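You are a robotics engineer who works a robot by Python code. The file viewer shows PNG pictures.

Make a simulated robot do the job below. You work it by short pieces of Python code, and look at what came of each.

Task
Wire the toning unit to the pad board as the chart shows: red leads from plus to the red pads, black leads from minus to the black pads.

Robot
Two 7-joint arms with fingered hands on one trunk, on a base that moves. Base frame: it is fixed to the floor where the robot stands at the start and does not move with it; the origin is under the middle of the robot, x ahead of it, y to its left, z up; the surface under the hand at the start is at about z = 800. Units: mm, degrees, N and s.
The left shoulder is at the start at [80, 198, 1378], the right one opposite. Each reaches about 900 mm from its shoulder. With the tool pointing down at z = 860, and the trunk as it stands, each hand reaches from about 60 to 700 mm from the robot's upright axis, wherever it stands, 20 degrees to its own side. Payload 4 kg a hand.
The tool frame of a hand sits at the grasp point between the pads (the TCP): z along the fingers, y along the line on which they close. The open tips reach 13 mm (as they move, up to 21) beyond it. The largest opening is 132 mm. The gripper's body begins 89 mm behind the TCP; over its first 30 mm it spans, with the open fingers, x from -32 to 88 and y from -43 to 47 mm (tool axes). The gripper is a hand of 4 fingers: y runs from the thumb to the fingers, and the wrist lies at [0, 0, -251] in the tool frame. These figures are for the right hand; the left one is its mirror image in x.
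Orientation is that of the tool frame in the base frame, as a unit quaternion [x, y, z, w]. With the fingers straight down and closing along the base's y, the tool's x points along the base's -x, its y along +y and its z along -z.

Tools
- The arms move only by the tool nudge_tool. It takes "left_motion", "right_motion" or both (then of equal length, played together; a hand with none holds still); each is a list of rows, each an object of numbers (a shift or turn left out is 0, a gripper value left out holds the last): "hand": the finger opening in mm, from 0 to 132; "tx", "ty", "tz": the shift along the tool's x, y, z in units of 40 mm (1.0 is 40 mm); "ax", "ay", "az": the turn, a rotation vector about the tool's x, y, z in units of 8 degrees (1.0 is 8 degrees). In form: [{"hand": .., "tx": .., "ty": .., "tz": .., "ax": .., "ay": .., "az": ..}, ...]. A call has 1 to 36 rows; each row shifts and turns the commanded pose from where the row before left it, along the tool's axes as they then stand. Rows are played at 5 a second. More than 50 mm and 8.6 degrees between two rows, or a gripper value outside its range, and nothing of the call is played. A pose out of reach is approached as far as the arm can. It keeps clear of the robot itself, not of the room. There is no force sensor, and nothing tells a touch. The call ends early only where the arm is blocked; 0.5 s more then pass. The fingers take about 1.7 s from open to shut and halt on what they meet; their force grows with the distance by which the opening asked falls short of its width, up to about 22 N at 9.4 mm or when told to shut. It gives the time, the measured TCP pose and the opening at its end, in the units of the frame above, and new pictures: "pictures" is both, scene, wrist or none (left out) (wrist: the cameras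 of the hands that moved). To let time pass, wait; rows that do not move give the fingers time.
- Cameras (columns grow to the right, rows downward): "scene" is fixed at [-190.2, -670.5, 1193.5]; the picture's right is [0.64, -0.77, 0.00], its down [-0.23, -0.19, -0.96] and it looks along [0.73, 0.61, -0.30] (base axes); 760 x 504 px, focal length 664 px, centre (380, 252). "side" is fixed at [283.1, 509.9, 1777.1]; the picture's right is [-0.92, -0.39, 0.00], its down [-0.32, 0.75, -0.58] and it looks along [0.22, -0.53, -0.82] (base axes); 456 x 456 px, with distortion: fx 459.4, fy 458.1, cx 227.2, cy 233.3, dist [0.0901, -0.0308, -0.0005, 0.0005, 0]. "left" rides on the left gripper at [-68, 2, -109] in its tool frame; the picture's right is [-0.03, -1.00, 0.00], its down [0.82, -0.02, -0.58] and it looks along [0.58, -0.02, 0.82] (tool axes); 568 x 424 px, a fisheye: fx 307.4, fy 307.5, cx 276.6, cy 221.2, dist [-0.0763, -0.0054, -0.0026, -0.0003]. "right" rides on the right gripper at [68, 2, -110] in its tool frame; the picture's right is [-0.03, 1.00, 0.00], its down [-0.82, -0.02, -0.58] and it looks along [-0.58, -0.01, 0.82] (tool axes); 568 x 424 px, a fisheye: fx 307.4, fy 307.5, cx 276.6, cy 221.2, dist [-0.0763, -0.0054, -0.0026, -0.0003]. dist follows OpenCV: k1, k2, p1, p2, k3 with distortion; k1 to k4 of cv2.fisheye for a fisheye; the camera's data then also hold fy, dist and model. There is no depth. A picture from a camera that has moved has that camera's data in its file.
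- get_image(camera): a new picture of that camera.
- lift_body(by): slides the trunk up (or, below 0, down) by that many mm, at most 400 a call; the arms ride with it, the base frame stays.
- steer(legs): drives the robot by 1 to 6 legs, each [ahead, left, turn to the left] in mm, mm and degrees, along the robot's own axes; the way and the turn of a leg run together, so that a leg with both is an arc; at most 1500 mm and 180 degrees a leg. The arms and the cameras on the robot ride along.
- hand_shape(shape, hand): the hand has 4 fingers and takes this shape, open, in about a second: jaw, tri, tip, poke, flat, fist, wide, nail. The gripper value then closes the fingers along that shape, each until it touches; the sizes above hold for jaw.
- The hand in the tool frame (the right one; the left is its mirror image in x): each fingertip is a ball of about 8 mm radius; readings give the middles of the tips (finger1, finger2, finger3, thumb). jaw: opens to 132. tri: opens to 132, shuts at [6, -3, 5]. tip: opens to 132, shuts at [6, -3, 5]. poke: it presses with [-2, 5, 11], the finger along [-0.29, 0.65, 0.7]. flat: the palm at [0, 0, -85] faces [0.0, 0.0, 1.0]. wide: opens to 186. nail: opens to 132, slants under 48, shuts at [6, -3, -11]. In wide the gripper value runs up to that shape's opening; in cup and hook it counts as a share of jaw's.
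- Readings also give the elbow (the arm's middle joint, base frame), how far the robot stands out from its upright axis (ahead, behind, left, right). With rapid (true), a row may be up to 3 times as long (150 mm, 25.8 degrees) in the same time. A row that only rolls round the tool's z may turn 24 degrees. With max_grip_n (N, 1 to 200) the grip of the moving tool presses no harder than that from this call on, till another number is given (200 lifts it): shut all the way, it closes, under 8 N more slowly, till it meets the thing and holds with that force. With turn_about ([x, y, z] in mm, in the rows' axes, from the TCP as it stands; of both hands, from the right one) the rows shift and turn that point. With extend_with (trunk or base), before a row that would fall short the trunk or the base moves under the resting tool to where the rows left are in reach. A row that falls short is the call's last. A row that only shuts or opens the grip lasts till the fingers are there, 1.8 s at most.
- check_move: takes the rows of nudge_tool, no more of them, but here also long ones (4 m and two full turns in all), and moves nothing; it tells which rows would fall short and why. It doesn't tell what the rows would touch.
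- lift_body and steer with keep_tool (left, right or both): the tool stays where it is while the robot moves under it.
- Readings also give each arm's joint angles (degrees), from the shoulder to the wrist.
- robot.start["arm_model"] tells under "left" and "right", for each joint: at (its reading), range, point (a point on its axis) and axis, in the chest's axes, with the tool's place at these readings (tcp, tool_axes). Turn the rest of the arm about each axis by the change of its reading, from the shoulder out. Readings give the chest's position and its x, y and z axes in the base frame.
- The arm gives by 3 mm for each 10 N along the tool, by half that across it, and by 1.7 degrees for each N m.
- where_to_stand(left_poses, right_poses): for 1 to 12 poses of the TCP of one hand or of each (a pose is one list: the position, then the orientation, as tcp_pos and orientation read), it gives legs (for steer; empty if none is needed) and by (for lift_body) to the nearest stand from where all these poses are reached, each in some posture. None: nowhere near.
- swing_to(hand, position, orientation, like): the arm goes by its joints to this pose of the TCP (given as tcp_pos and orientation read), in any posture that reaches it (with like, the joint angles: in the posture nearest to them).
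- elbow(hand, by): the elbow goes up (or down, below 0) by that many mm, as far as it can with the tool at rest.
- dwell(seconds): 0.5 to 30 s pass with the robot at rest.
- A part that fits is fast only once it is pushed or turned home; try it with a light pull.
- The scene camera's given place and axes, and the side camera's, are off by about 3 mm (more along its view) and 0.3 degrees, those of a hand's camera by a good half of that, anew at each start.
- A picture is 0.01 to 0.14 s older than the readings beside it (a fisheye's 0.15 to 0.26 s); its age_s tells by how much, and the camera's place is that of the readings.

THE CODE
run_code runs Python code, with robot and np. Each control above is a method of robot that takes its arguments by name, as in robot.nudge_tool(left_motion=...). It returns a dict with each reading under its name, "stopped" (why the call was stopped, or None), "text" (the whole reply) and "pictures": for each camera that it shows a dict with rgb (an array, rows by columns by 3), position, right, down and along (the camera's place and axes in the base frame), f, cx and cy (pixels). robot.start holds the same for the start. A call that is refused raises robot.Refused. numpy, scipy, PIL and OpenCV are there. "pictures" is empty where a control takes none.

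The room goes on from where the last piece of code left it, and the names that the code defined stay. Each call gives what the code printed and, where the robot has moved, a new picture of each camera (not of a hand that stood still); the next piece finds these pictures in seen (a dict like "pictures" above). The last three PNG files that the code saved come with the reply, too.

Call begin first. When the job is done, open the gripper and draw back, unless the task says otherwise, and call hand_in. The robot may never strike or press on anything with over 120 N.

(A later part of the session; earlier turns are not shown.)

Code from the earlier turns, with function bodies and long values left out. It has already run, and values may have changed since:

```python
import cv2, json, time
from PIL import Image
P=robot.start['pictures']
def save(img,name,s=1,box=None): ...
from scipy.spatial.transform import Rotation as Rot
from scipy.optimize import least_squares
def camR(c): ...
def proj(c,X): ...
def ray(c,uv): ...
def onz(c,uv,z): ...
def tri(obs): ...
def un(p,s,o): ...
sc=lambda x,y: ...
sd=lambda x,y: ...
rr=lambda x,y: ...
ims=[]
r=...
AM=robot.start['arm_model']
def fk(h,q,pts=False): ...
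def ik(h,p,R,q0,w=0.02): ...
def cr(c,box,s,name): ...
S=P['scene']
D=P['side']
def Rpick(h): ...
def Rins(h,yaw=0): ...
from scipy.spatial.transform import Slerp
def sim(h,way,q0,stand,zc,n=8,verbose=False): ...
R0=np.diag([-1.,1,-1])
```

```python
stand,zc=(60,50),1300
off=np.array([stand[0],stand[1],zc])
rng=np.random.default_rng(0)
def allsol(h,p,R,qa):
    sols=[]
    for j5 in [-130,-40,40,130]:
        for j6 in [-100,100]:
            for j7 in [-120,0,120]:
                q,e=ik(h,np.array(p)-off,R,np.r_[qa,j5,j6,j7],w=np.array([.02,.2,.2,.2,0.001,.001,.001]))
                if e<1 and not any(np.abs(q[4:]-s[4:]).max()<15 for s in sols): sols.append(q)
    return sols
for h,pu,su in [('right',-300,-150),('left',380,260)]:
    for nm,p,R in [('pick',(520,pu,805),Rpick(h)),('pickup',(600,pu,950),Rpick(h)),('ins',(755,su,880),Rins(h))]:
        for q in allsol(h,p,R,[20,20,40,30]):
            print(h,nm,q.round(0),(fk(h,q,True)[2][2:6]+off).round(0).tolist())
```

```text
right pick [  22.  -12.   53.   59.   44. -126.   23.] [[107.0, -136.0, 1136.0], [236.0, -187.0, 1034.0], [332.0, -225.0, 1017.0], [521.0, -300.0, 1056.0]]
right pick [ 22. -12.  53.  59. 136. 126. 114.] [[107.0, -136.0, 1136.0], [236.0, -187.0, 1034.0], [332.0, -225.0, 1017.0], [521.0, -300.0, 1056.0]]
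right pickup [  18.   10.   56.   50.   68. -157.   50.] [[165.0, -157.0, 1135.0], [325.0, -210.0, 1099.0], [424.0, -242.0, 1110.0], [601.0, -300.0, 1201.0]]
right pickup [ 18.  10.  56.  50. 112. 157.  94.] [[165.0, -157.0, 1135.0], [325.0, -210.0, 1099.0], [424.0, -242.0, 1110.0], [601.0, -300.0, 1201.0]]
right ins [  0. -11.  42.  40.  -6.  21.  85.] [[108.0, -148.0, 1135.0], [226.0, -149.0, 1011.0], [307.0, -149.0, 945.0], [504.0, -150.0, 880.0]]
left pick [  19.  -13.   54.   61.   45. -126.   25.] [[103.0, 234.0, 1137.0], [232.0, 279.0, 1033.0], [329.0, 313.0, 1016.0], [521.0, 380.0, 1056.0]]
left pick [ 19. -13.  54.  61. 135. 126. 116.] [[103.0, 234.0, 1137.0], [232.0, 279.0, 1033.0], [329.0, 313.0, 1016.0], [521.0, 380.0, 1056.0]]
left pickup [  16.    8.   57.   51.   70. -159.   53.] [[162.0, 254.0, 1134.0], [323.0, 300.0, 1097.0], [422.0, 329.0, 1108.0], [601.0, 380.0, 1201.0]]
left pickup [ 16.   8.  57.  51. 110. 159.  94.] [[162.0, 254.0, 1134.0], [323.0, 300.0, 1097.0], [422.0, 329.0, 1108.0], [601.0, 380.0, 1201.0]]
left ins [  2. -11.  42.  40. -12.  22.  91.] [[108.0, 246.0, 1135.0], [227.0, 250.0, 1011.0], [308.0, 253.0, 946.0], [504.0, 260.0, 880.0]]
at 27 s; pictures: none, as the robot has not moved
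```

```python
qa=np.array([22,-12,53,59,136,126,114.]);qb=np.array([0,-11,42,40,-6,21,85.])
for h in ['right','left']:
  for s in np.linspace(0,1,9):
    p,R=fk(h,qa*(1-s)+qb*s); print(h,(p+off).round(0),'z',R[:,2],'x',R[:,0])
def Rmid(h,tilt,yaw):
    sg=1 if h=='right' else -1
    return Rot.from_euler('z',-sg*yaw,degrees=True).as_matrix()@Rot.from_euler('x',sg*tilt,degrees=True).as_matrix()@Rpick(h)
print(Rmid('right',90,90).round(2),Rins('right'),Rmid('left',90,90).round(2),Rins('left'))
for stand,zc in [((60,50),1340)]:
  for h,pu,su in [('right',-300,-150)]:
    way=[((430,pu/2,1000),R0),((500,pu,950),Rpick(h)),((560,pu,805),Rpick(h)),((560,pu,900),Rpick(h)),((600,pu+50,950),Rmid(h,45,0)),((640,pu+100,950),Rmid(h,75,30)),((680,su,950),Rmid(h,90,70)),((755,su,865),Rmid(h,90,70)),((755,su,865),Rmid(h,90,90))]
    w,log=sim(h,way,AM[h]['at'],stand,zc,verbose=True,n=4)
```

```text
right [ 515. -298.  799.] z [-0.01  0.01 -1.  ] x [0.01 1.   0.01]
right [ 503. -387.  800.] z [-0.08 -0.41 -0.91] x [-0.21  0.9  -0.39]
right [ 511. -454.  843.] z [-0.06 -0.76 -0.65] x [-0.49  0.59 -0.64]
right [ 545. -483.  908.] z [ 0.07 -0.95 -0.3 ] x [-0.74  0.15 -0.65]
right [ 600. -464.  969.] z [ 0.29 -0.96  0.03] x [-0.87 -0.28 -0.41]
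right [ 664. -402. 1005.] z [ 0.56 -0.79  0.26] x [-0.82 -0.57  0.02]
right [ 718. -314.  999.] z [ 0.8  -0.51  0.32] x [-0.6  -0.62  0.5 ]
right [ 750. -221.  951.] z [ 0.95 -0.22  0.21] x [-0.29 -0.41  0.87]
right [ 752. -147.  873.] z [ 1.    0.   -0.01] x [0.01 0.01 1.  ]
left [515. 397. 800.] z [-0.01 -0.01 -1.  ] x [-0.01  1.   -0.01]
left [503. 486. 801.] z [-0.08  0.42 -0.91] x [0.21 0.9  0.39]
left [511. 553. 844.] z [-0.06  0.76 -0.65] x [0.49 0.59 0.64]
left [545. 581. 909.] z [ 0.07  0.95 -0.3 ] x [0.74 0.15 0.65]
left [600. 563. 970.] z [0.29 0.96 0.03] x [ 0.87 -0.28  0.41]
left [ 664.  501. 1005.] z [0.56 0.79 0.26] x [ 0.82 -0.57 -0.02]
left [719. 412. 999.] z [0.8  0.51 0.32] x [ 0.6  -0.62 -0.5 ]
left [750. 319. 951.] z [0.95 0.22 0.21] x [ 0.29 -0.41 -0.87]
left [752. 246. 874.] z [ 1.   -0.   -0.01] x [-0.01  0.01 -1.  ]
[[ 0.  0.  1.]
 [ 0. -1.  0.]
 [ 1.  0. -0.]] [[ 0.  0.  1.]
 [ 0. -1.  0.]
 [ 1.  0.  0.]] [[-0.  0.  1.]
 [ 0.  1. -0.]
 [-1.  0. -0.]] [[ 0.  0.  1.]
 [ 0.  1.  0.]
 [-1.  0.  0.]]
    [  7. -45.  90.  73. 106. 163.  32.] 0.0
    [ 13. -36.  82.  71. 106. 164.  47.] 0.0
    [ 18. -25.  73.  70. 106. 164.  65.] 0.0
    [ 23. -14.  62.  71. 106. 164.  83.] 0.0
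    [ 22.  -8.  48.  75. 115. 154.  93.] 0.0
    [ 21.  -2.  38.  75. 124. 143. 103.] 0.0
    [ 20.   3.  30.  72. 132. 132. 111.] 0.0
    [ 20.   8.  23.  67. 138. 122. 118.] 0.0
    [ 20.   6.  27.  68. 135. 127. 115.] 0.0
    [ 20.   5.  31.  69. 131. 133. 111.] 0.0
    [ 20.   4.  36.  69. 127. 139. 107.] 0.0
    [ 20.   3.  41.  67. 123. 144. 103.] 0.0
    [ 24.   7.  41.  61. 129. 151.  98.] 0.0
    [ 27.  13.  39.  55. 135. 156.  94.] 0.0
    [ 29.  19.  35.  49. 142. 160.  92.] 0.0
    [ 31.  26.  28.  43. 151. 161.  91.] 0.0
    [ 33.  40. -12.  73. 164. 158. 103.] 3.8
    [ 35.  38. -12.  77. 164. 164. 104.] 47.2
    [ 35.  38. -12.  78. 164. 164. 108.] 97.2
    [ 36.  37. -12.  81. 164. 164. 113.] 149.6
    [ 36.  31. -12.  96. 164. 164. 126.] 196.0
    [ 35.  28. -12. 110. 164. 164. 139.] 239.6
    [ 22.  24. -12. 126. 164. 139. 172.] 263.2
    [ 23.  23. -12. 129. 164. 138. 172.] 296.7
    [ 22.  24. -12. 125. 164. 134. 172.] 308.5
    [ 20.  25. -12. 120. 164. 131. 172.] 320.5
    [ 19.  26. -12. 116. 164. 128. 172.] 332.7
    [ 18.  28. -12. 112. 164. 124. 172.] 345.1
    [ 18.  27. -12. 113. 164. 123. 172.] 353.0
    [ 19.  26. -12. 114. 164. 122. 172.] 362.0
    [ 20.  25. -12. 115. 164. 121. 172.] 371.9
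    [ 20.  24. -12. 117. 164. 120. 172.] 382.6
at 27 s; pictures: none, as the robot has not moved
```

```python
for stand,zc in [((60,50),1340),((100,50),1340)]:
  for h,pu,su,sz in [('right',-400,-10,865),('right',-330,-291,865),('left',410,401,905),('left',410,121,905)]:
    sg=1 if h=='right' else -1
    way=[((500,pu,950),Rpick(h)),((410,pu,805),Rpick(h)),((630,pu,805),Rpick(h)),((630,pu,900),Rpick(h)),((620,pu+sg*30,950),Rmid(h,45,15)),((640,su,950),Rmid(h,75,40)),((680,su,950),Rmid(h,90,60)),((755,su,sz),Rmid(h,90,60)),((693,su,sz),Rmid(h,90,60))]
    w,log=sim(h,way,[22,-12,53,59,44,-126,23],stand,zc,n=4)
    print(stand,zc,h,pu,su,round(w,1))
    for l in log: print('  ',*l)
```

```text
(60, 50) 1340 right -400 -10 0.0
   [  43.  -18.   49.   67.   41. -120.   -2.] 0.0 [ 185. -191. 1054.]
   [ 27.  36.  17.  29.  30. -99.   3.] 0.0 [ 365. -264. 1132.]
   [  27.   28.   36.   33.   41. -120.   14.] 0.0 [ 356. -260. 1149.]
   [  42.   45.   28.    8.   86. -128.   20.] 0.0 [ 354. -343. 1208.]
   [  8. -29.  65.  48.  94. -68.  22.] 0.0 [ 186. -155. 1080.]
   [ -2. -23.  46.  56. 119. -35. -14.] 0.0 [ 170. -147. 1045.]
   [ -2.  14.  15.  32. 144. -46. -38.] 0.0 [ 289. -144. 1046.]
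   [ -2.  -5.  24.  45. 140. -43. -34.] 0.0 [ 214. -145. 1027.]
(60, 50) 1340 right -330 -291 22.7
   [  34.  -29.   53.   73.   41. -120.    7.] 0.0 [ 155. -159. 1055.]
   [  20.   24.   28.   35.   33. -105.   13.] 0.0 [ 346. -225. 1110.]
   [  20.   18.   44.   37.   43. -124.   23.] 0.0 [ 342. -224. 1134.]
   [  37.   24.   49.   16.   90. -131.   31.] 0.0 [ 330. -290. 1171.]
   [  44.    9.   49.   21.  110. -110.   23.] 0.0 [ 273. -276. 1113.]
   [ 40.  -1.  46.  27. 121. -84.   5.] 0.0 [ 247. -238. 1078.]
   [ 34.  45. -12.  19. 129. -79. -18.] 22.7 [ 340. -282. 1102.]
   [ 39.  52. -18.   7. 133. -91. -24.] 0.0 [ 339. -308. 1118.]
(60, 50) 1340 left 410 401 10.2
   [  31.  -32.   54.   74.   41. -119.   10.] 0.0 [ 147.  252. 1056.]
   [  18.   21.   30.   36.   33. -106.   15.] 0.0 [ 342.  314. 1107.]
   [  18.   16.   46.   38.   44. -125.   25.] 0.0 [ 339.  313. 1132.]
   [  35.   19.   52.   18.   91. -131.   33.] 0.0 [ 324.  377. 1163.]
   [  45.   12.   46.   21.  110. -111.   23.] 0.0 [ 277.  383. 1115.]
   [ 41.   2.  43.  27. 121. -85.   6.] 0.0 [ 251.  344. 1079.]
   [ 35.  48. -12.  19. 128. -82. -14.] 5.1 [ 346.  392. 1114.]
   [ 40.  63. -26.   2. 134. -94. -24.] 10.2 [ 354.  427. 1154.]
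(60, 50) 1340 left 410 121 0.0
   [  31.  -32.   54.   74.   41. -119.   10.] 0.0 [ 147.  252. 1056.]
   [  18.   21.   30.   36.   33. -106.   15.] 0.0 [ 342.  314. 1107.]
   [  18.   16.   46.   38.   44. -125.   25.] 0.0 [ 339.  313. 1132.]
   [  35.   19.   52.   18.   91. -131.   33.] 0.0 [ 324.  377. 1163.]
   [ 10. -27.  62.  51.  95. -70.  23.] 0.0 [ 187.  255. 1073.]
   [ -0. -23.  44.  57. 117. -37. -11.] 0.0 [ 169.  247. 1043.]
   [ -0.   4.  25.  41. 132. -41. -26.] 0.0 [ 263.  247. 1044.]
   [ -0. -12.  33.  52. 128. -40. -22.] 0.0 [ 195.  247. 1032.]
(100, 50) 1340 right -400 -10 0.0
   [  47.  -24.   50.   72.   41. -121.   -6.] 0.0 [ 202. -174. 1051.]
   [  29.   21.   28.   38.   34. -107.    5.] 0.0 [ 365. -252. 1103.]
   [  29.   16.   45.   40.   44. -126.   15.] 0.0 [ 362. -251. 1128.]
   [  45.   30.   45.   10.   91. -137.   26.] 0.0 [ 360. -329. 1188.]
   [  9. -40.  71.  52.  95. -68.  20.] 0.0 [ 189. -150. 1087.]
   [ -3. -33.  51.  60. 121. -35. -17.] 0.0 [ 173. -149. 1051.]
   [ -2.  -0.  25.  38. 142. -44. -36.] 0.0 [ 282. -145. 1035.]
   [ -2. -16.  31.  49. 140. -42. -34.] 0.0 [ 214. -147. 1027.]
(100, 50) 1340 right -330 -291 7.4
   [  38.  -36.   53.   80.   41. -120.    3.] 0.0 [ 168. -140. 1054.]
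   [  22.   11.   36.   43.   36. -111.   14.] 0.0 [ 346. -216. 1088.]
   [  22.    7.   52.   44.   47. -130.   25.] 0.0 [ 347. -216. 1117.]
   [  39.   12.   60.   19.   95. -138.   35.] 0.0 [ 337. -278. 1158.]
   [  47.   -1.   57.   24.  112. -115.   26.] 0.0 [ 284. -262. 1107.]
   [ 43. -10.  53.  30. 121. -88.   8.] 0.0 [ 259. -224. 1076.]
   [ 37.  43. -12.  19. 130. -85. -18.] 4.8 [ 365. -288. 1093.]
   [ 42.  58. -26.   2. 134. -97. -27.] 7.4 [ 374. -326. 1130.]
(100, 50) 1340 left 410 401 0.0
   [  35.  -38.   54.   81.   41. -119.    5.] 0.0 [ 159.  233. 1056.]
   [  20.    9.   37.   45.   36. -111.   16.] 0.0 [ 342.  306. 1086.]
   [  20.    5.   54.   45.   47. -130.   27.] 0.0 [ 343.  306. 1115.]
   [  38.    8.   62.   22.   95. -137.   37.] 0.0 [ 331.  365. 1151.]
   [  48.    2.   54.   23.  113. -117.   26.] 0.0 [ 288.  369. 1108.]
   [ 45.  -8.  51.  30. 121. -90.   8.] 0.0 [ 263.  330. 1076.]
   [ 38.  24.  20.  16. 126. -84.  -8.] 0.0 [ 344.  376. 1091.]
   [ 43.   4.  36.  25. 124. -89.   0.] 0.0 [ 286.  348. 1068.]
(100, 50) 1340 left 410 121 0.0
   [  35.  -38.   54.   81.   41. -119.    5.] 0.0 [ 159.  233. 1056.]
   [  20.    9.   37.   45.   36. -111.   16.] 0.0 [ 342.  306. 1086.]
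   [  20.    5.   54.   45.   47. -130.   27.] 0.0 [ 343.  306. 1115.]
   [  38.    8.   62.   22.   95. -137.   37.] 0.0 [ 331.  365. 1151.]
   [ 11. -37.  66.  56.  95. -72.  23.] 0.0 [ 189.  249. 1077.]
   [ -0. -32.  48.  62. 119. -37. -13.] 0.0 [ 171.  247. 1047.]
   [ -0.  -8.  33.  46. 130. -40. -24.] 0.0 [ 260.  247. 1037.]
   [ -0. -22.  38.  56. 128. -40. -22.] 0.0 [ 196.  247. 1033.]
at 27 s; pictures: none, as the robot has not moved
```

```python
save(S['rgb'],'a.png',5,(80,100,380,300))
save(D['rgb'],'b.png',6,(0,300,160,456))
```

```text
at 27 s; pictures: a.png, b.png
```

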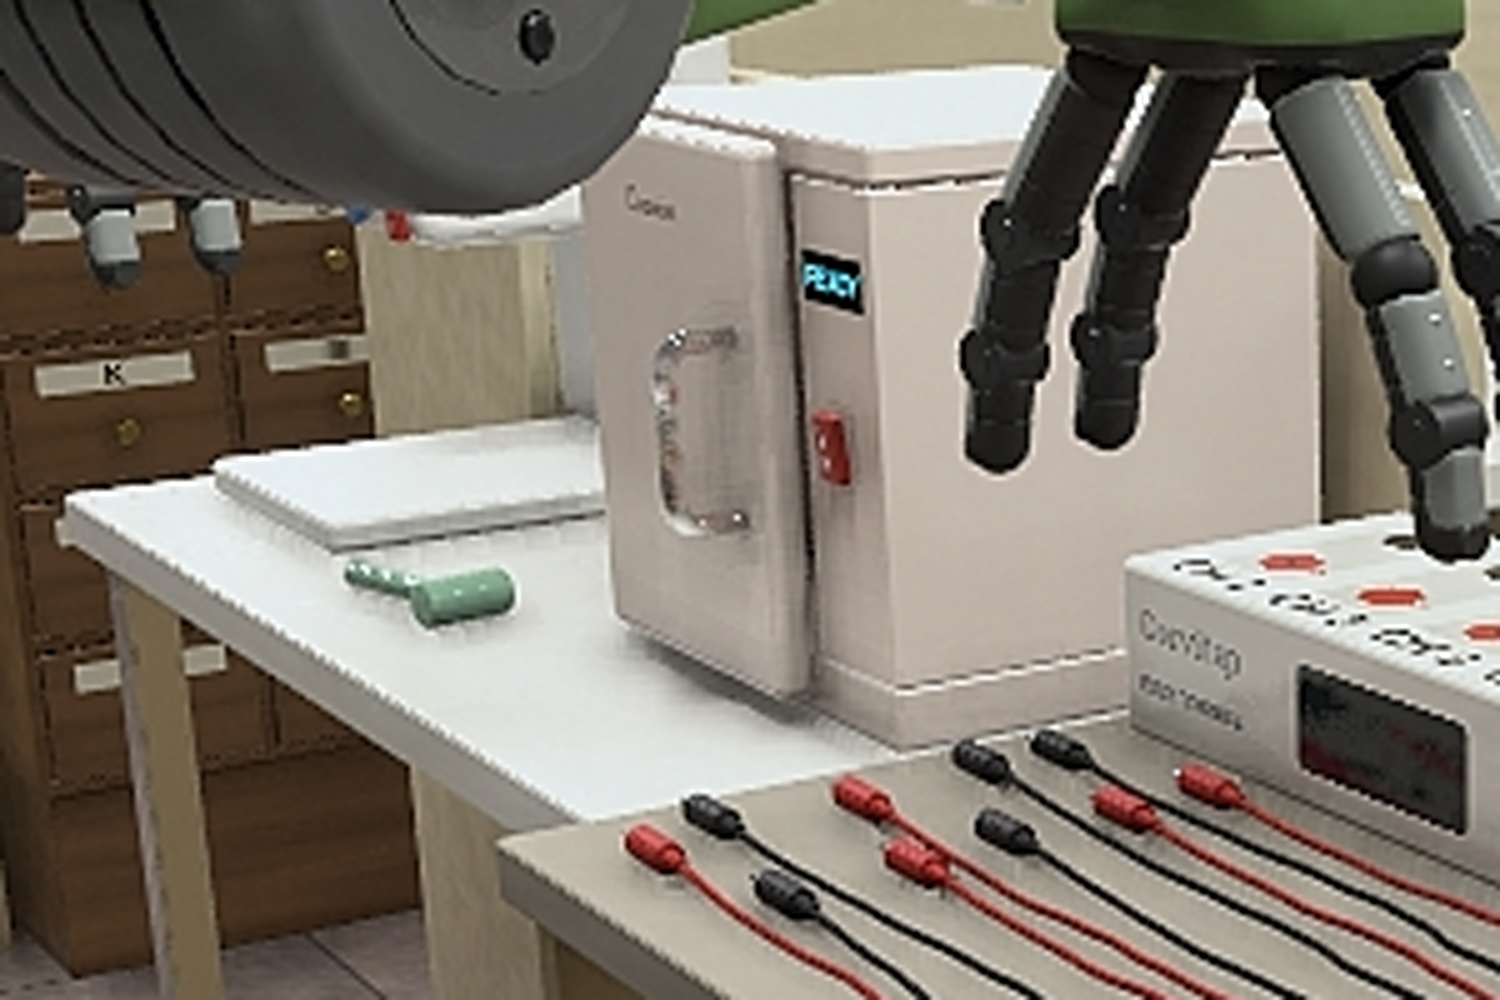

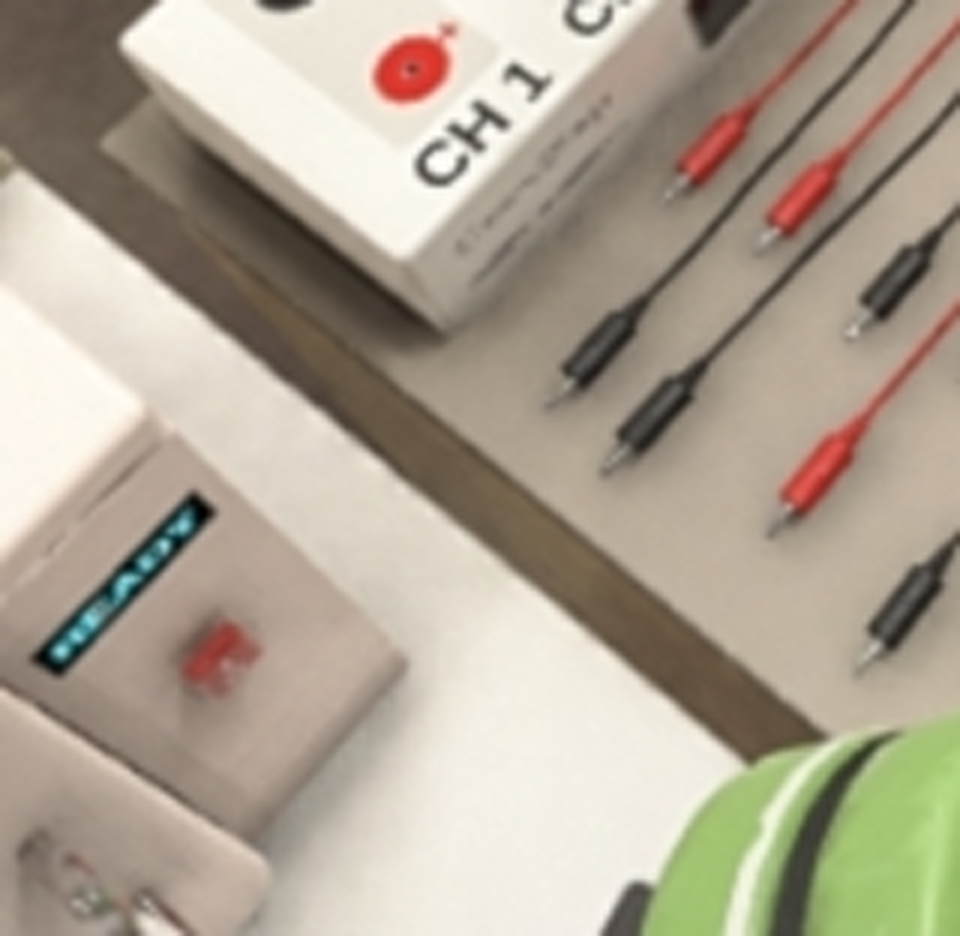

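```python
ang=np.radians(-12.5)
EV=np.array([np.cos(ang),np.sin(ang),0]);EU=np.array([-np.sin(ang),np.cos(ang),0]);EZ=np.array([0,0,1.])
TB=np.stack([EV,EU,EZ],1)   # table frame (v,u,z) -> base
def W(p): return np.asarray(p,float)@TB.T
def T(p): return np.asarray(p,float)@TB
a=lambda x,y:(S,un((x,y),5,(80,100))); b=lambda x,y:(D,un((x,y),6,(0,300)))
for k,v in {'warm bottom':[a(897,748),b(405,660)],'warm top':[a(867,150),b(145,410)],'switch':[a(830,447),b(220,655)]}.items():
    X,e=tri(v); print(k,T(X),e)
ST={'r':r}
def upd(r):
    ST['r']=r
    if r.get('stopped'): print('STOPPED:',r['stopped'])
    return r
def pose(h,r=None):
    r=r or ST['r']; return np.array(r[h+'_tcp_pos'],float),Rot.from_quat(r[h+'_orientation']).as_matrix()
def quat(R): return Rot.from_matrix(R).as_quat().tolist()
r=robot.check_move(right_motion=[{'tz':-1.0}])
print(r['text'])
```

```text
warm bottom [584.07 539.53 779.15] [0.14454786129160402, 0.1505785630549352]
warm top [ 584.27  538.54 1032.46] [0.631619711829806, 0.7914799047417638]
switch [577.12 571.78 905.88] [0.12480678258652639, 0.14723280541050293]
right hand would fall short: row 1 (row 1: joint 3, 6 at its end (1 is at the shoulder); short by 37.0 mm and 0.0 degrees; the last pose is in reach with the trunk moved by 50.0 mm; with extend_with the robot looks for a place from which the rows are in reach)
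right fingertips at the last pose, as now bent (base frame): [[347.0, -123.0, 1069.0], [383.0, -123.0, 1070.0], [383.0, -136.0, 1069.0], [347.0, -135.0, 1069.0]]
at 27 s; pictures: scene, side
```

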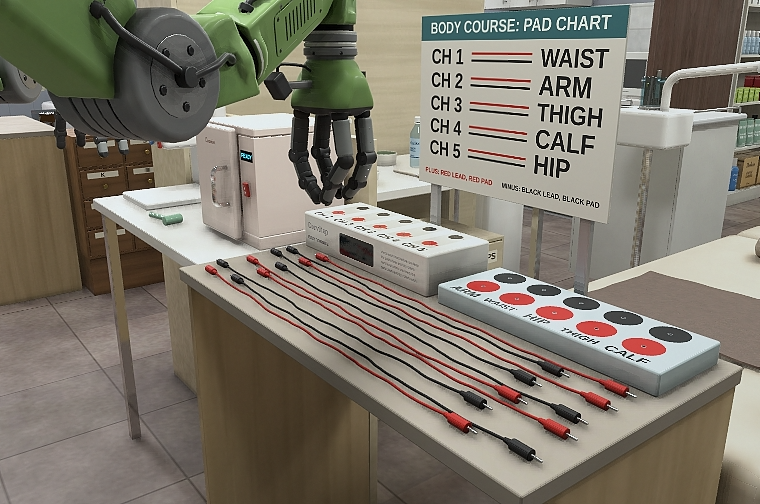

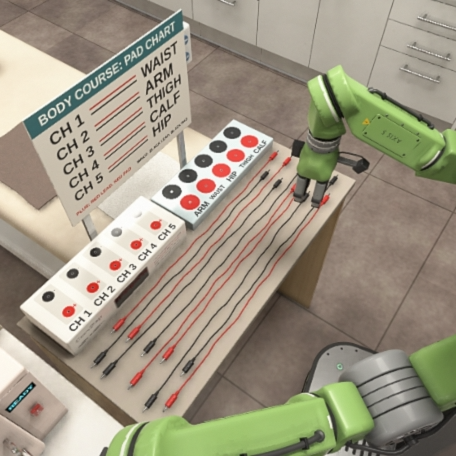

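```python
ch=np.array(ST['r']['chest position'])
for h,p in [('right',[400,-250,1000]),('left',[380,330,1000])]:
    q,e=ik(h,np.array(p)-ch,Rpick(h),[15,-35,70,65,55,-140,40]); print(q,e)
    try:
        r=upd(robot.swing_to(hand=h,position=p,orientation=quat(Rpick(h)),like=q.tolist()))
        print(r[h+'_tcp_pos'],r[h+'_joint angles'],r['t'],r['chest position'])
    except robot.Refused as ex: print('refused',ex)
```

```text
[   9.51  -43.89   89.77   67.09   60.77 -148.79   51.29] 0.005216685791166944
refused it found no way there; nothing moved
[  23.68  -41.57   87.16   68.34   62.82 -151.19   39.13] 0.004260469455516471
[380.6, 330.7, 998.5] [23.9, -35.4, 73.4, 77.2, 65.0, -153.7, 40.8] 35.3 [1.8, -0.3, 1400.9]
at 35 s; pictures: scene, left, side
```

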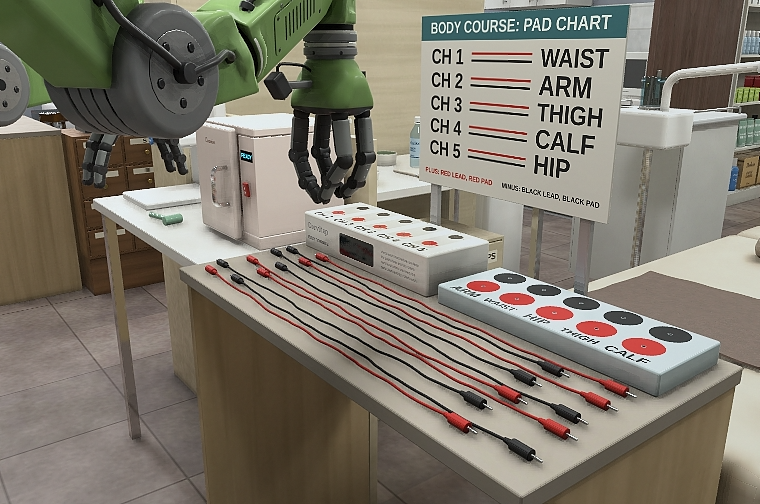

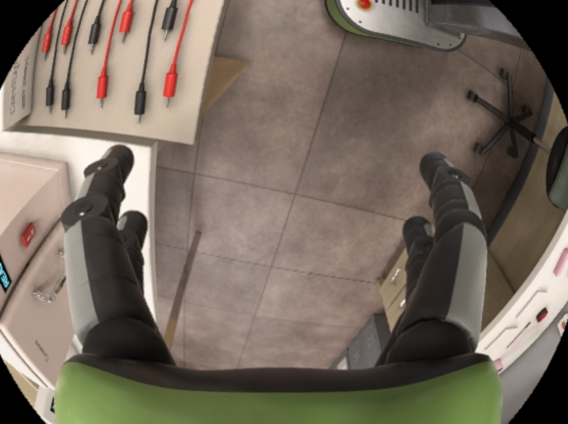

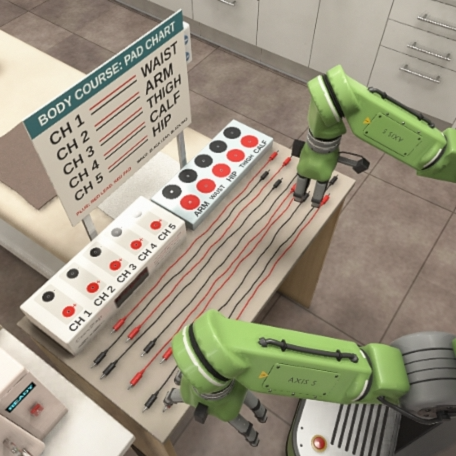

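```python
ch=np.array(ST['r']['chest position'])
h='right'
for p in [[380,-330,1000],[420,-350,980],[450,-300,980],[380,-400,1000]]:
    q,e=ik(h,np.array(p)-ch,Rpick(h),[15,-35,70,65,55,-140,40]); print(q,e)
    try:
        r=upd(robot.swing_to(hand=h,position=p,orientation=quat(Rpick(h)),like=q.tolist()))
        print(r[h+'_tcp_pos'],r[h+'_joint angles'],r['t'],r['chest position']); break
    except robot.Refused as ex: print('refused',ex)
```

```text
[  23.68  -39.2    80.28   71.35   59.72 -147.52   36.08] 0.0024742938305532904
[379.6, -331.0, 999.9] [24.2, -42.5, 87.2, 67.1, 58.7, -146.1, 34.6] 41.8 [1.3, -0.3, 1389.2]
at 42 s; pictures: scene, right, side
```

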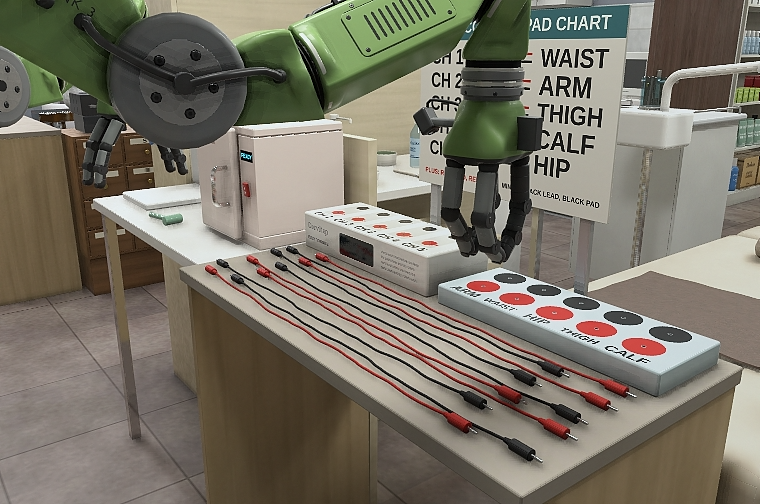

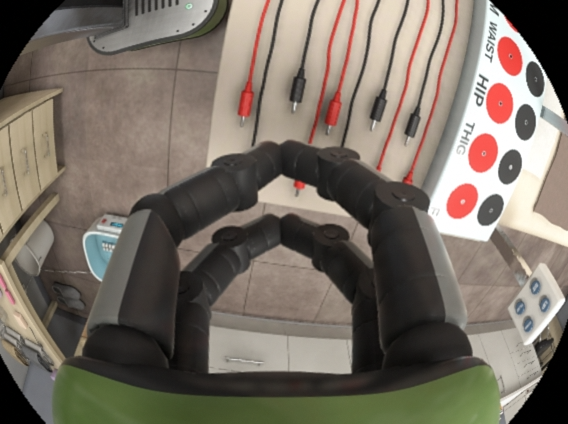

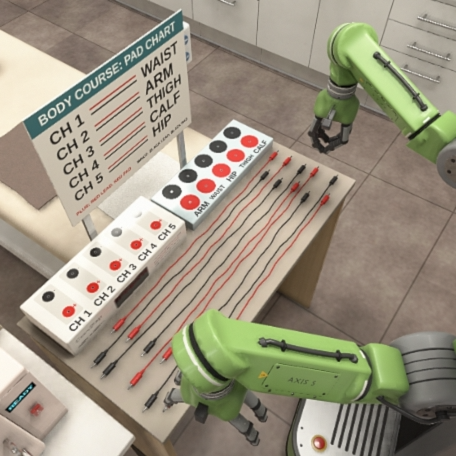

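```python
save(seen['scene']['rgb'],'a.png',6,(400,50,570,280))
save(seen['side']['rgb'],'b.png',8,(290,60,380,170))
p,R=pose('right')
im=cv2.resize(seen['scene']['rgb'][50:280,400:570],None,fx=6,fy=6,interpolation=cv2.INTER_CUBIC)
for z in [-89,-119,-138,-160]:
    for x in [-32,-50]:
        for y in [0]:
            uv=(proj(seen['scene'],p+R@np.array([x,y,z]))[0]-[400,50]+.5)*6-.5
            cv2.circle(im,tuple(int(v) for v in uv),4,(255,255,0),-1); cv2.putText(im,f'{x},{z}',(int(uv[0])+5,int(uv[1])),0,0.5,(255,0,255),1)
Image.fromarray(im).save('a.png')
```

```text
at 42 s; pictures: b.png, a.png
```

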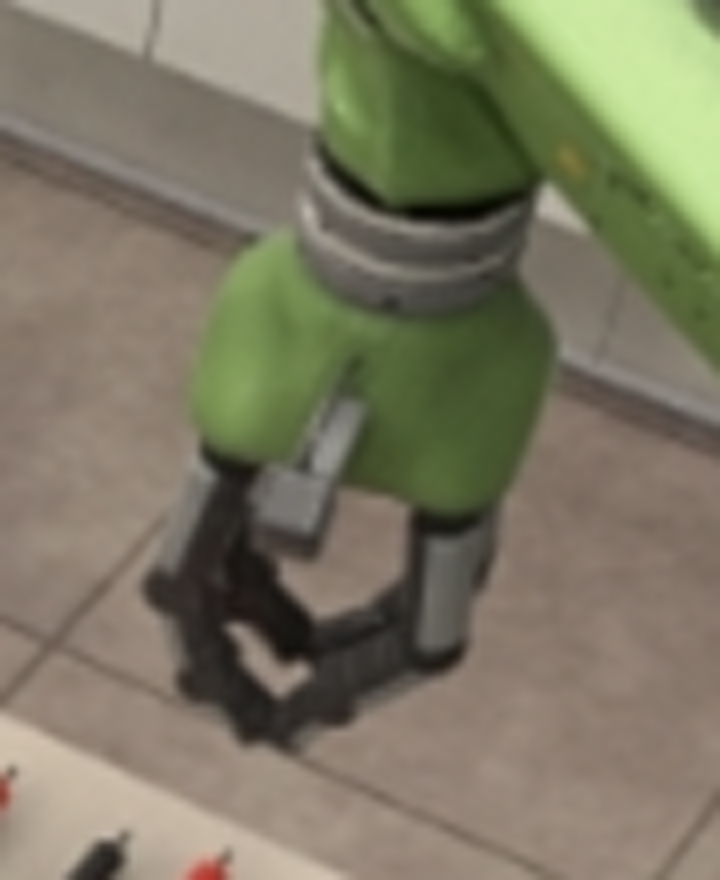

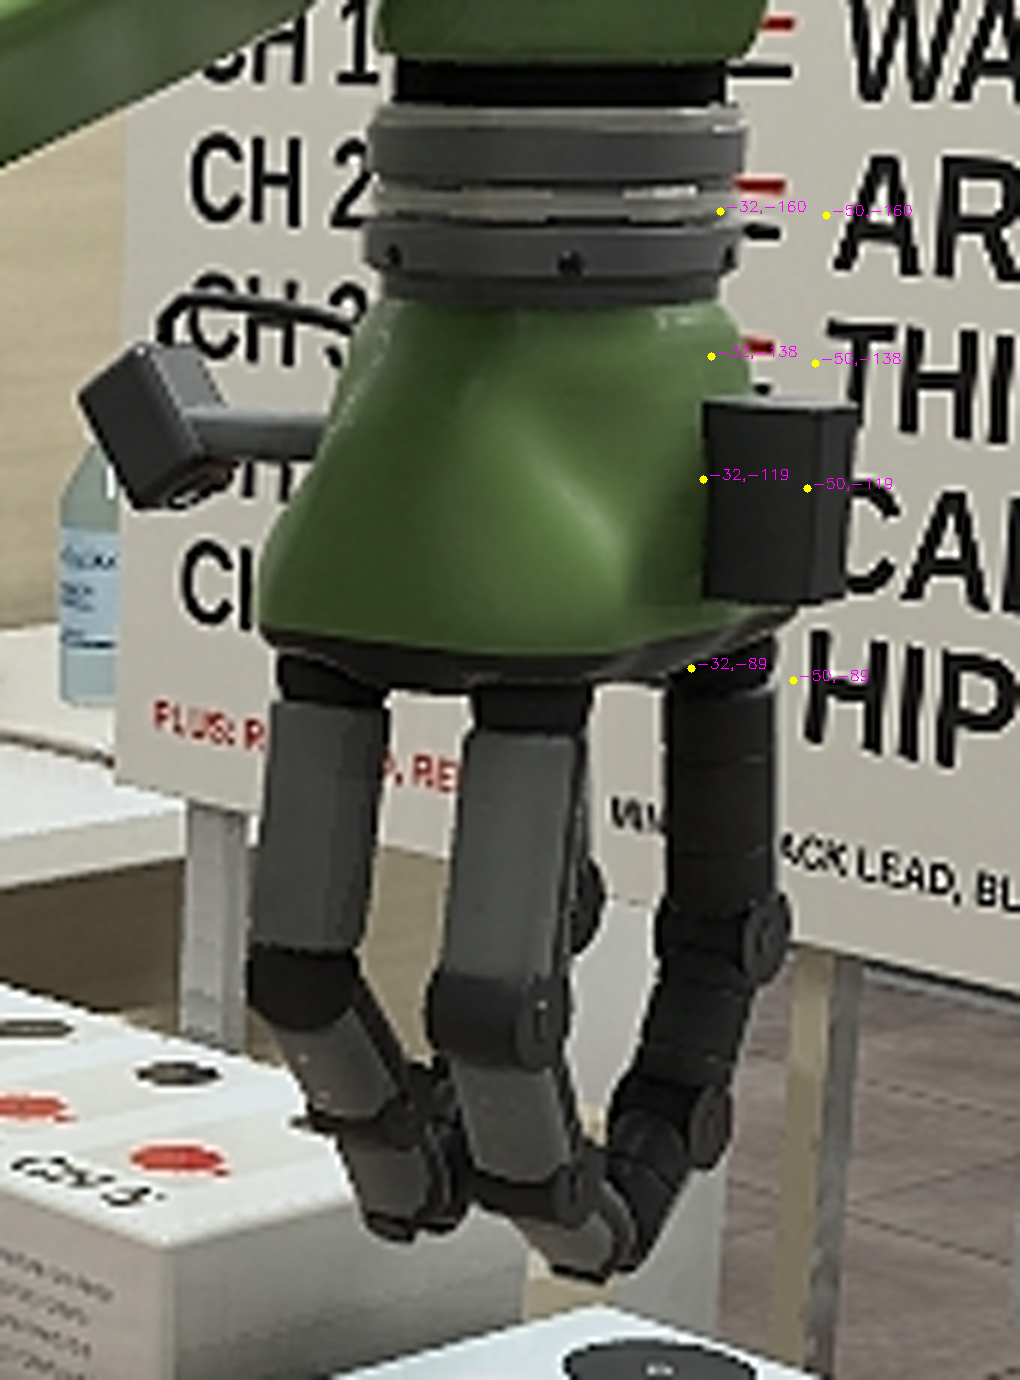

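```python
r=upd(robot.steer(legs=[[0,0,-12.5],[100,50,0]]))
print(r['text'])
```

```text
t: 44.4
left_tcp_pos: [553.9, 266.2, 998.1]
left_orientation: [0.779, 0.627, 0.0, 0.0]
left_width: 131.9
left_shape: jaw
left_fingertips: [[-18.6, 73.9, 5.1], [17.9, 74.2, 4.9], [17.2, -74.1, 5.4], [-17.2, -74.4, 4.7]]
left_joint angles: [23.9, -37.6, 78.8, 74.2, 65.8, -154.6, 42.1]
left_elbow: [266.6, 208.1, 1153.6]
right_tcp_pos: [409.6, -377.9, 999.7]
right_orientation: [0.781, 0.625, -0.001, -0.002]
right_width: 0.1
right_shape: jaw
right_fingertips: [[17.7, 6.2, 4.9], [-18.0, 5.5, 5.3], [-17.6, -3.9, 5.3], [17.8, -4.1, 5.1]]
right_joint angles: [24.0, -42.5, 87.3, 67.1, 58.7, -146.1, 34.8]
right_elbow: [166.8, -202.2, 1171.7]
trunk travel left (down, up): [-799.0, 41.0]
robot x, y, heading: [108.5, 25.5, -12.5]
stands out: [466.0, 275.0, 392.0, 390.0]
chest position: [113.9, 27.3, 1388.8]
chest axes: [[0.976, -0.2178, -0.0038], [0.2178, 0.976, -0.0013], [0.004, 0.0005, 1.0]]
at 44 s; pictures: scene, right, left, side
```

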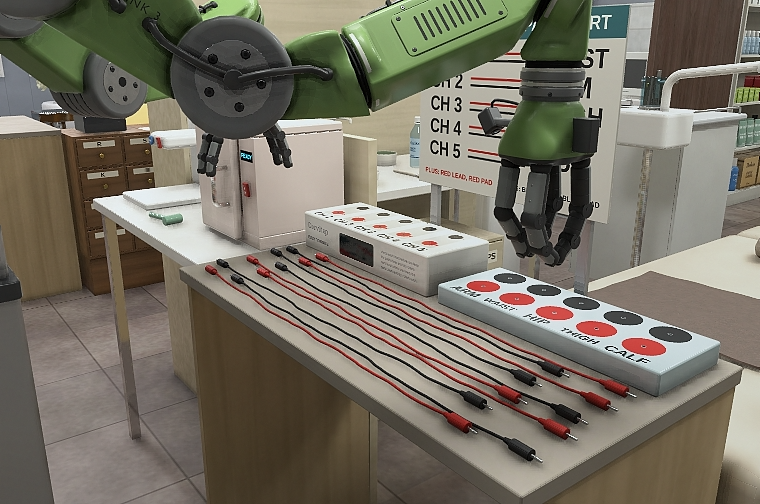

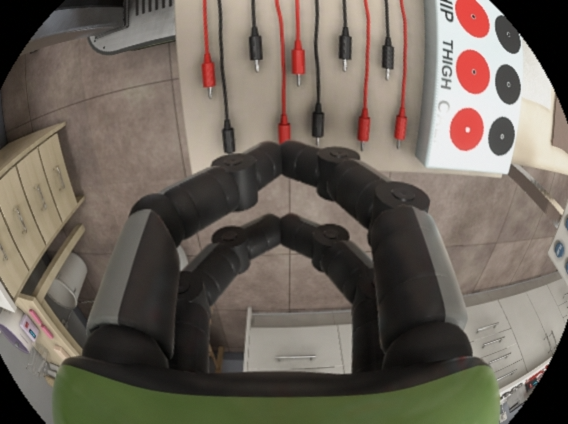

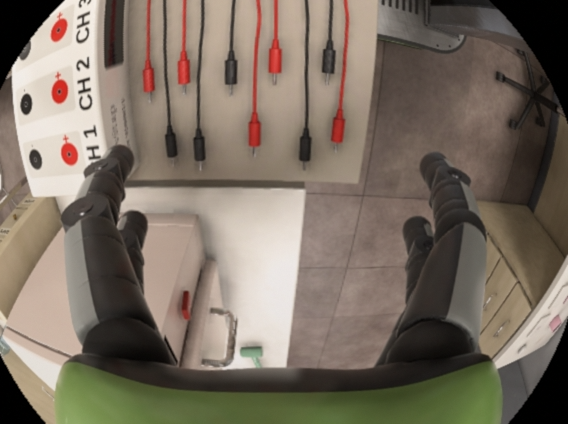

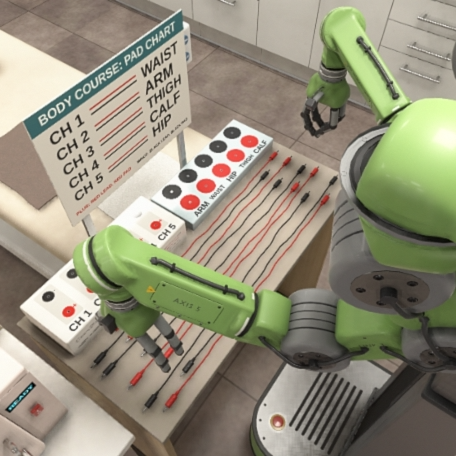

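```python
def tpose(h,r=None):
    p,R=pose(h,r); return T(p),TB.T@R
def mkrows(p0,R0,way,n):
    # way: list of (p,R) in table frame, n: list of row counts
    rows=[];pc,Rc=np.array(p0,float),R0
    for (p1,R1),k in zip(way,n):
        p1=np.array(p1,float); pa,Ra=pc.copy(),Rc.copy(); rv=Rot.from_matrix(Ra.T@R1).as_rotvec()
        for i in range(1,k+1):
            s=i/k; pn=pa+(p1-pa)*s; Rn=Ra@Rot.from_rotvec(rv*s).as_matrix()
            t=Rc.T@(pn-pc)/40; a=np.degrees(Rot.from_matrix(Rc.T@Rn).as_rotvec())/8
            rows.append(dict(tx=float(t[0]),ty=float(t[1]),tz=float(t[2]),ax=float(a[0]),ay=float(a[1]),az=float(a[2])))
            pc,Rc=pn,Rn
    return rows
CMD={}
def sync(h=None):
    for k in ([h] if h else ['left','right']): CMD[k]=tpose(k)
def go(L=None,R=None,step=30,astep=6,wl=None,wr=None,pics='none',check=False,hold=0,quiet=False,**kw):
    ways={}
    for h,w in (('left',L),('right',R)):
        if w is None: continue
        if isinstance(w,tuple): w=[w]
        ww=[];pl,Rl=CMD[h]
        for p,Rm in w:
            pl=pl if p is None else np.array(p,float); Rl=Rl if Rm is None else Rm; ww.append((pl,Rl))
        ways[h]=ww
    m=max(len(w) for w in ways.values())
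    for h in ways: ways[h]+= [ways[h][-1]]*(m-len(ways[h]))
    n=[1]*m
    for h,w in ways.items():
        pc,Rc=CMD[h]
        for i,(p,Rm) in enumerate(w):
            n[i]=max(n[i],int(np.ceil(np.linalg.norm(p-pc)/step-1e-6)),int(np.ceil(np.degrees(Rot.from_matrix(Rc.T@Rm).magnitude())/astep-1e-6))); pc,Rc=p,Rm
    rows={h:mkrows(*CMD[h],ways[h],n)+[dict(tx=0.0) for _ in range(hold)] for h in ways}
    for h,wd in (('left',wl),('right',wr)):
        if wd is not None and h in rows: rows[h][0]['hand']=float(wd)
    N=sum(n)+hold
    if check:
        r=robot.check_move(**{h+'_motion':rows[h][:36] for h in rows}); print(N,r['text']); return r
    for i in range(0,N,36):
        last=i+36>=N
        r=upd(robot.nudge_tool(**{h+'_motion':rows[h][i:i+36] for h in rows},pictures=pics if last else 'none',**kw))
        if r.get('stopped'):
            print(r['text']); sync(); raise RuntimeError('stopped')
    for h in ways:
        CMD[h]=ways[h][-1]; p,Rm=tpose(h)
        e=p-CMD[h][0]; ea=np.degrees(Rot.from_matrix(Rm@CMD[h][1].T).as_rotvec())
        if not quiet or np.linalg.norm(e)>4: print(h,'at',p.round(1),'err',e.round(1),ea.round(1),'w',r[h+'_width'],'q',np.round(r[h+'_joint angles']).astype(int).tolist(),'zc',r['chest position'][2])
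    return r
VIEWS=[]
def snap(h):
    r=robot.get_image(camera=h); c=r['pictures'][h]
    c=dict(c); c['h']=h
    if h in('left','right'): c['tp'],c['tR']=pose(h,r if h+'_tcp_pos' in r else None)
    return c
r=upd(robot.lift_body(by=-80)); sync(); print(CMD)
go(L=((540,360,900),Rpick('left')),R=((540,-260,900),Rpick('right')),wl=70,wr=70,hold=3)
r=robot.get_image(camera='right'); print(r['text'], r.keys())
```

```text
{'left': (array([481.33, 379.68, 920.3 ]), array([[ 0.,  1.,  0.],
       [ 1., -0.,  0.],
       [ 0.,  0., -1.]])), 'right': (array([ 479.38, -281.  ,  920.7 ]), array([[ 0.,  1., -0.],
       [ 1., -0.,  0.],
       [ 0., -0., -1.]]))}
left at [540.1 359.6 899.9] err [ 0.1 -0.4 -0.1] [-0.1 -0.1 -0. ] w 71.0 q [18, -26, 73, 63, 56, -143, 39] zc 1315.2
right at [ 540.9 -260.3  900. ] err [ 0.9 -0.3  0. ] [ 0.1  0.1 -0.3] w 69.2 q [17, -27, 78, 58, 53, -139, 36] zc 1315.2
taken dict_keys(['stopped', 'text', 'taken', 'pictures'])
at 48 s; pictures: scene, right, left, side
```

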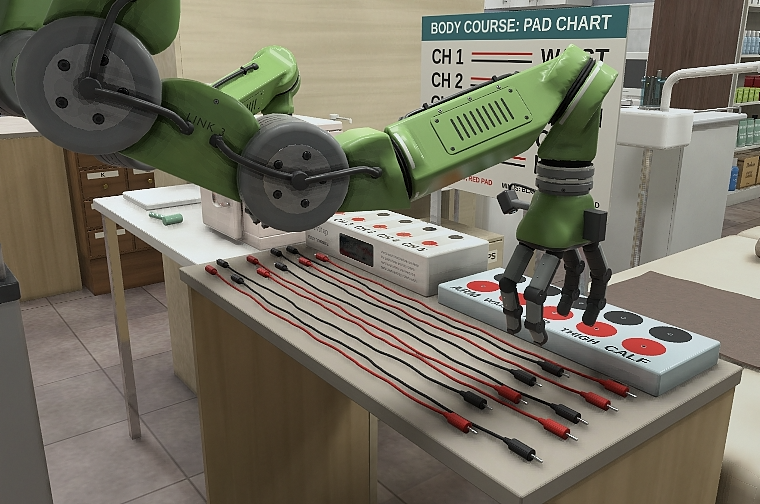

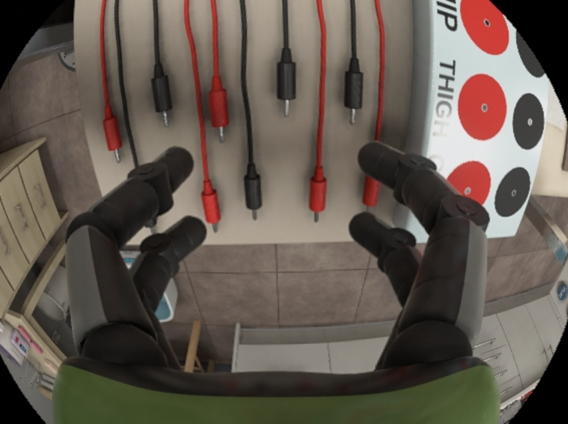

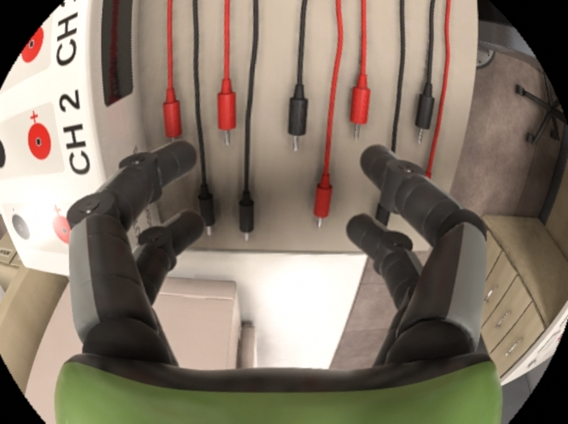

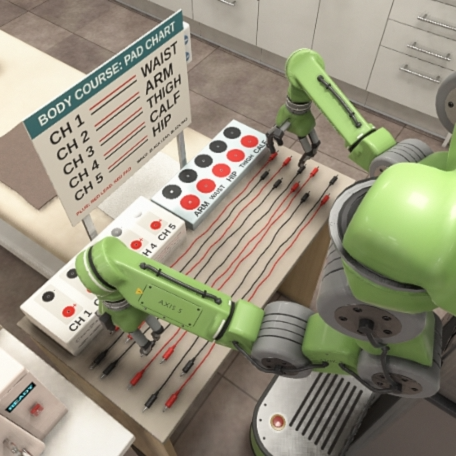

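```python
def tcam(c,h=None,r=None):
    c=dict(c)
    for k in ('position','right','down','along'): c[k]=T(c[k])
    c['h']=h
    if h in ('left','right'): c['tp'],c['tR']=tpose(h,r)
    return c
def snap(h): return tcam(robot.get_image(camera=h)['pictures'][h],h)
def Rlev(h,pitch=0,yaw=0):
    # level hand, camera up; pitch>0: fingers point down; yaw>0: inward
    sg=1 if h=='right' else -1
    return Rot.from_euler('z',sg*yaw,degrees=True).as_matrix()@Rot.from_euler('y',pitch,degrees=True).as_matrix()@Rins(h)
def rec():
    for h in ('left','right'): VIEWS.append(snap(h))
rec()
go(L=((500,330,880),None),R=((500,-220,880),None),quiet=True); rec()
go(L=((560,380,930),None),R=((600,-280,900),None),quiet=True); rec()
go(L=((540,250,930),None),R=((600,-120,900),None),quiet=True); rec()
for c in VIEWS: print(c['h'],c['tR'].T@(c['position']-c['tp']),np.degrees(Rot.from_matrix(c['tR'].T@camR(c).T).as_rotvec()))
wl=[((560,280,960),Rmid('left',35,15)),((600,280,960),Rlev('left',30,40)),((640,300,940),Rlev('left',20,20))]
wr=[((580,-160,950),Rmid('right',35,15)),((600,-160,950),Rlev('right',30,40)),((640,-180,900),Rlev('right',20,20))]
go(L=wl,R=wr,check=True)
```

```text
left [ -70.45    1.83 -110.21] [-27.49  28.2  -88.36]
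right [  69.12    1.54 -109.52] [-27.52 -27.91  88.35]
left [ -67.16    1.41 -110.01] [-27.46  28.24 -88.3 ]
right [  68.97    1.78 -109.72] [-27.56 -28.1   88.28]
left [ -70.11    1.62 -110.2 ] [-27.3   28.12 -88.34]
right [  68.48    2.93 -108.02] [-27.29 -28.14  88.23]
left [ -71.61    2.84 -110.71] [-27.37  28.08 -88.26]
right [  67.84    2.59 -109.1 ] [-27.38 -28.13  88.3 ]
19 every row is in reach
left fingertips at the last pose, as now bent (base frame): [[723.0, 184.0, 954.0], [713.0, 191.0, 921.0], [667.0, 118.0, 921.0], [677.0, 111.0, 955.0]]
right fingertips at the last pose, as now bent (base frame): [[603.0, -355.0, 915.0], [591.0, -356.0, 881.0], [580.0, -271.0, 881.0], [592.0, -270.0, 915.0]]
at 53 s; pictures: scene, right, left, side
```

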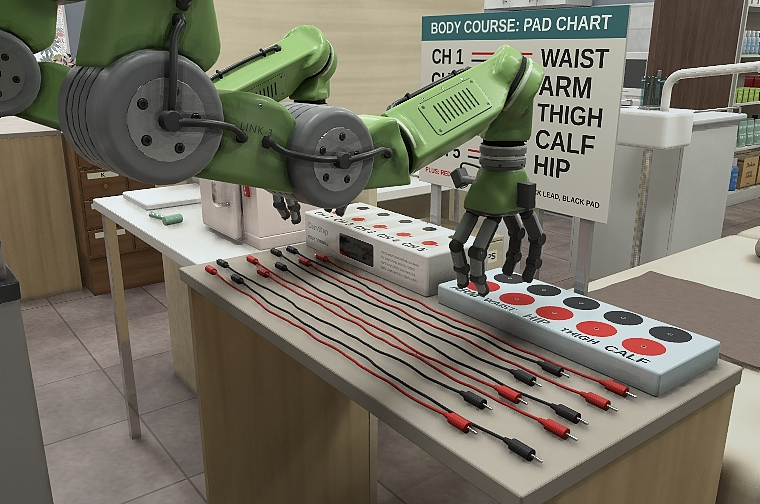

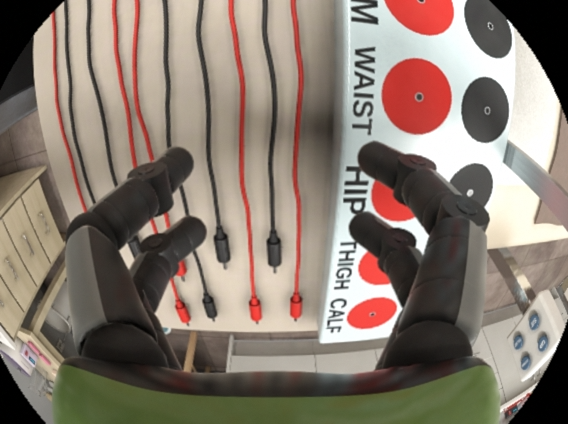

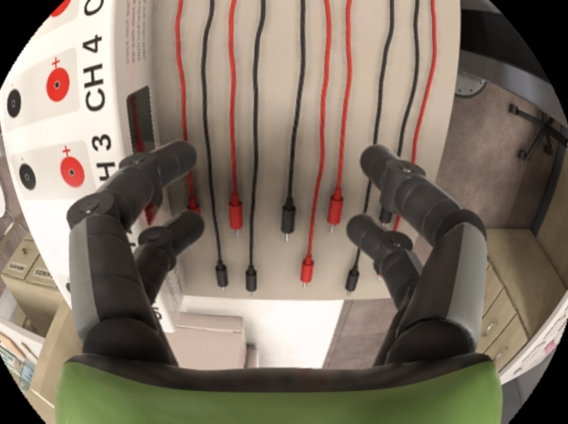

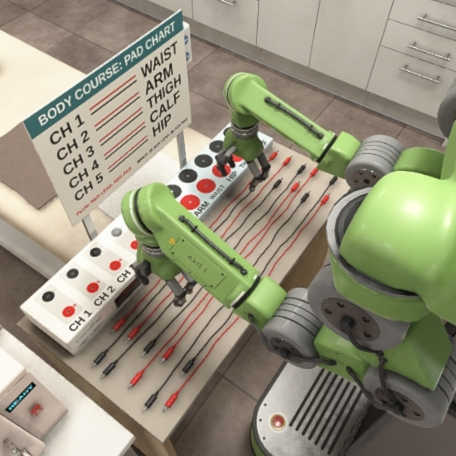

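```python
go(L=wl,R=wr)
for i in range(4):
    r=upd(robot.dwell(seconds=0.5))
    for h in ('left','right'):
        c=snap(h); print(r['t'],h,c['tp'],c['tR'].T@(c['position']-c['tp']),np.degrees(Rot.from_matrix(c['tR'].T@camR(c).T).as_rotvec()),c['age_s'])
```

```text
STOPPED: stopped in row 13 (right hand): the arm was blocked (arm near the robot's body); the commanded pose is now the measured one
t: 56.0
left_tcp_pos: [630.2, 147.1, 960.8]
left_orientation: [0.509, 0.754, -0.219, 0.352]
left_width: 70.5
left_shape: jaw
left_fingertips: [[-17.9, 43.0, 5.6], [17.7, 43.5, 5.2], [17.9, -43.3, 6.1], [-18.0, -43.6, 6.1]]
left_joint angles: [32.9, -38.7, 84.4, 61.9, 92.0, -122.3, 55.8]
left_elbow: [269.8, 219.0, 1067.5]
right_tcp_pos: [544.8, -284.6, 949.5]
right_orientation: [0.846, 0.334, 0.393, -0.138]
right_width: 69.2
right_shape: jaw
right_fingertips: [[17.7, 42.6, 4.3], [-17.2, 42.3, 5.4], [-18.4, -43.9, 4.6], [18.4, -43.3, 4.7]]
right_joint angles: [28.9, -40.5, 86.0, 59.6, 87.2, -115.5, 52.5]
right_elbow: [171.6, -205.1, 1071.8]
left joints allow a turn about the tool's z of: [260.0, -30.0]
right joints allow a turn about the tool's z of: [10.0, -250.0]
trunk travel left (down, up): [-700.0, 140.0]
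robot x, y, heading: [108.1, 25.5, -12.5]
stands out: [552.0, 275.0, 437.0, 413.0]
chest position: [112.3, 26.7, 1288.9]
chest axes: [[0.976, -0.2179, -0.002], [0.2179, 0.976, 0.0], [0.0019, -0.0004, 1.0]]
stopped in row 13 (right hand): the arm was blocked (arm near the robot's body); the commanded pose is now the measured one
Traceback (most recent call last):
  File "code17", line 2, in <module>
    go(L=wl,R=wr)
    ~~^^^^^^^^^^^
  File "code15", line 44, in go
    print(r['text']); sync(); raise RuntimeError('stopped')
                              ^^^^^^^^^^^^^^^^^^^^^^^^^^^^^
RuntimeError: stopped
at 56 s; pictures: scene, right, left, side
```

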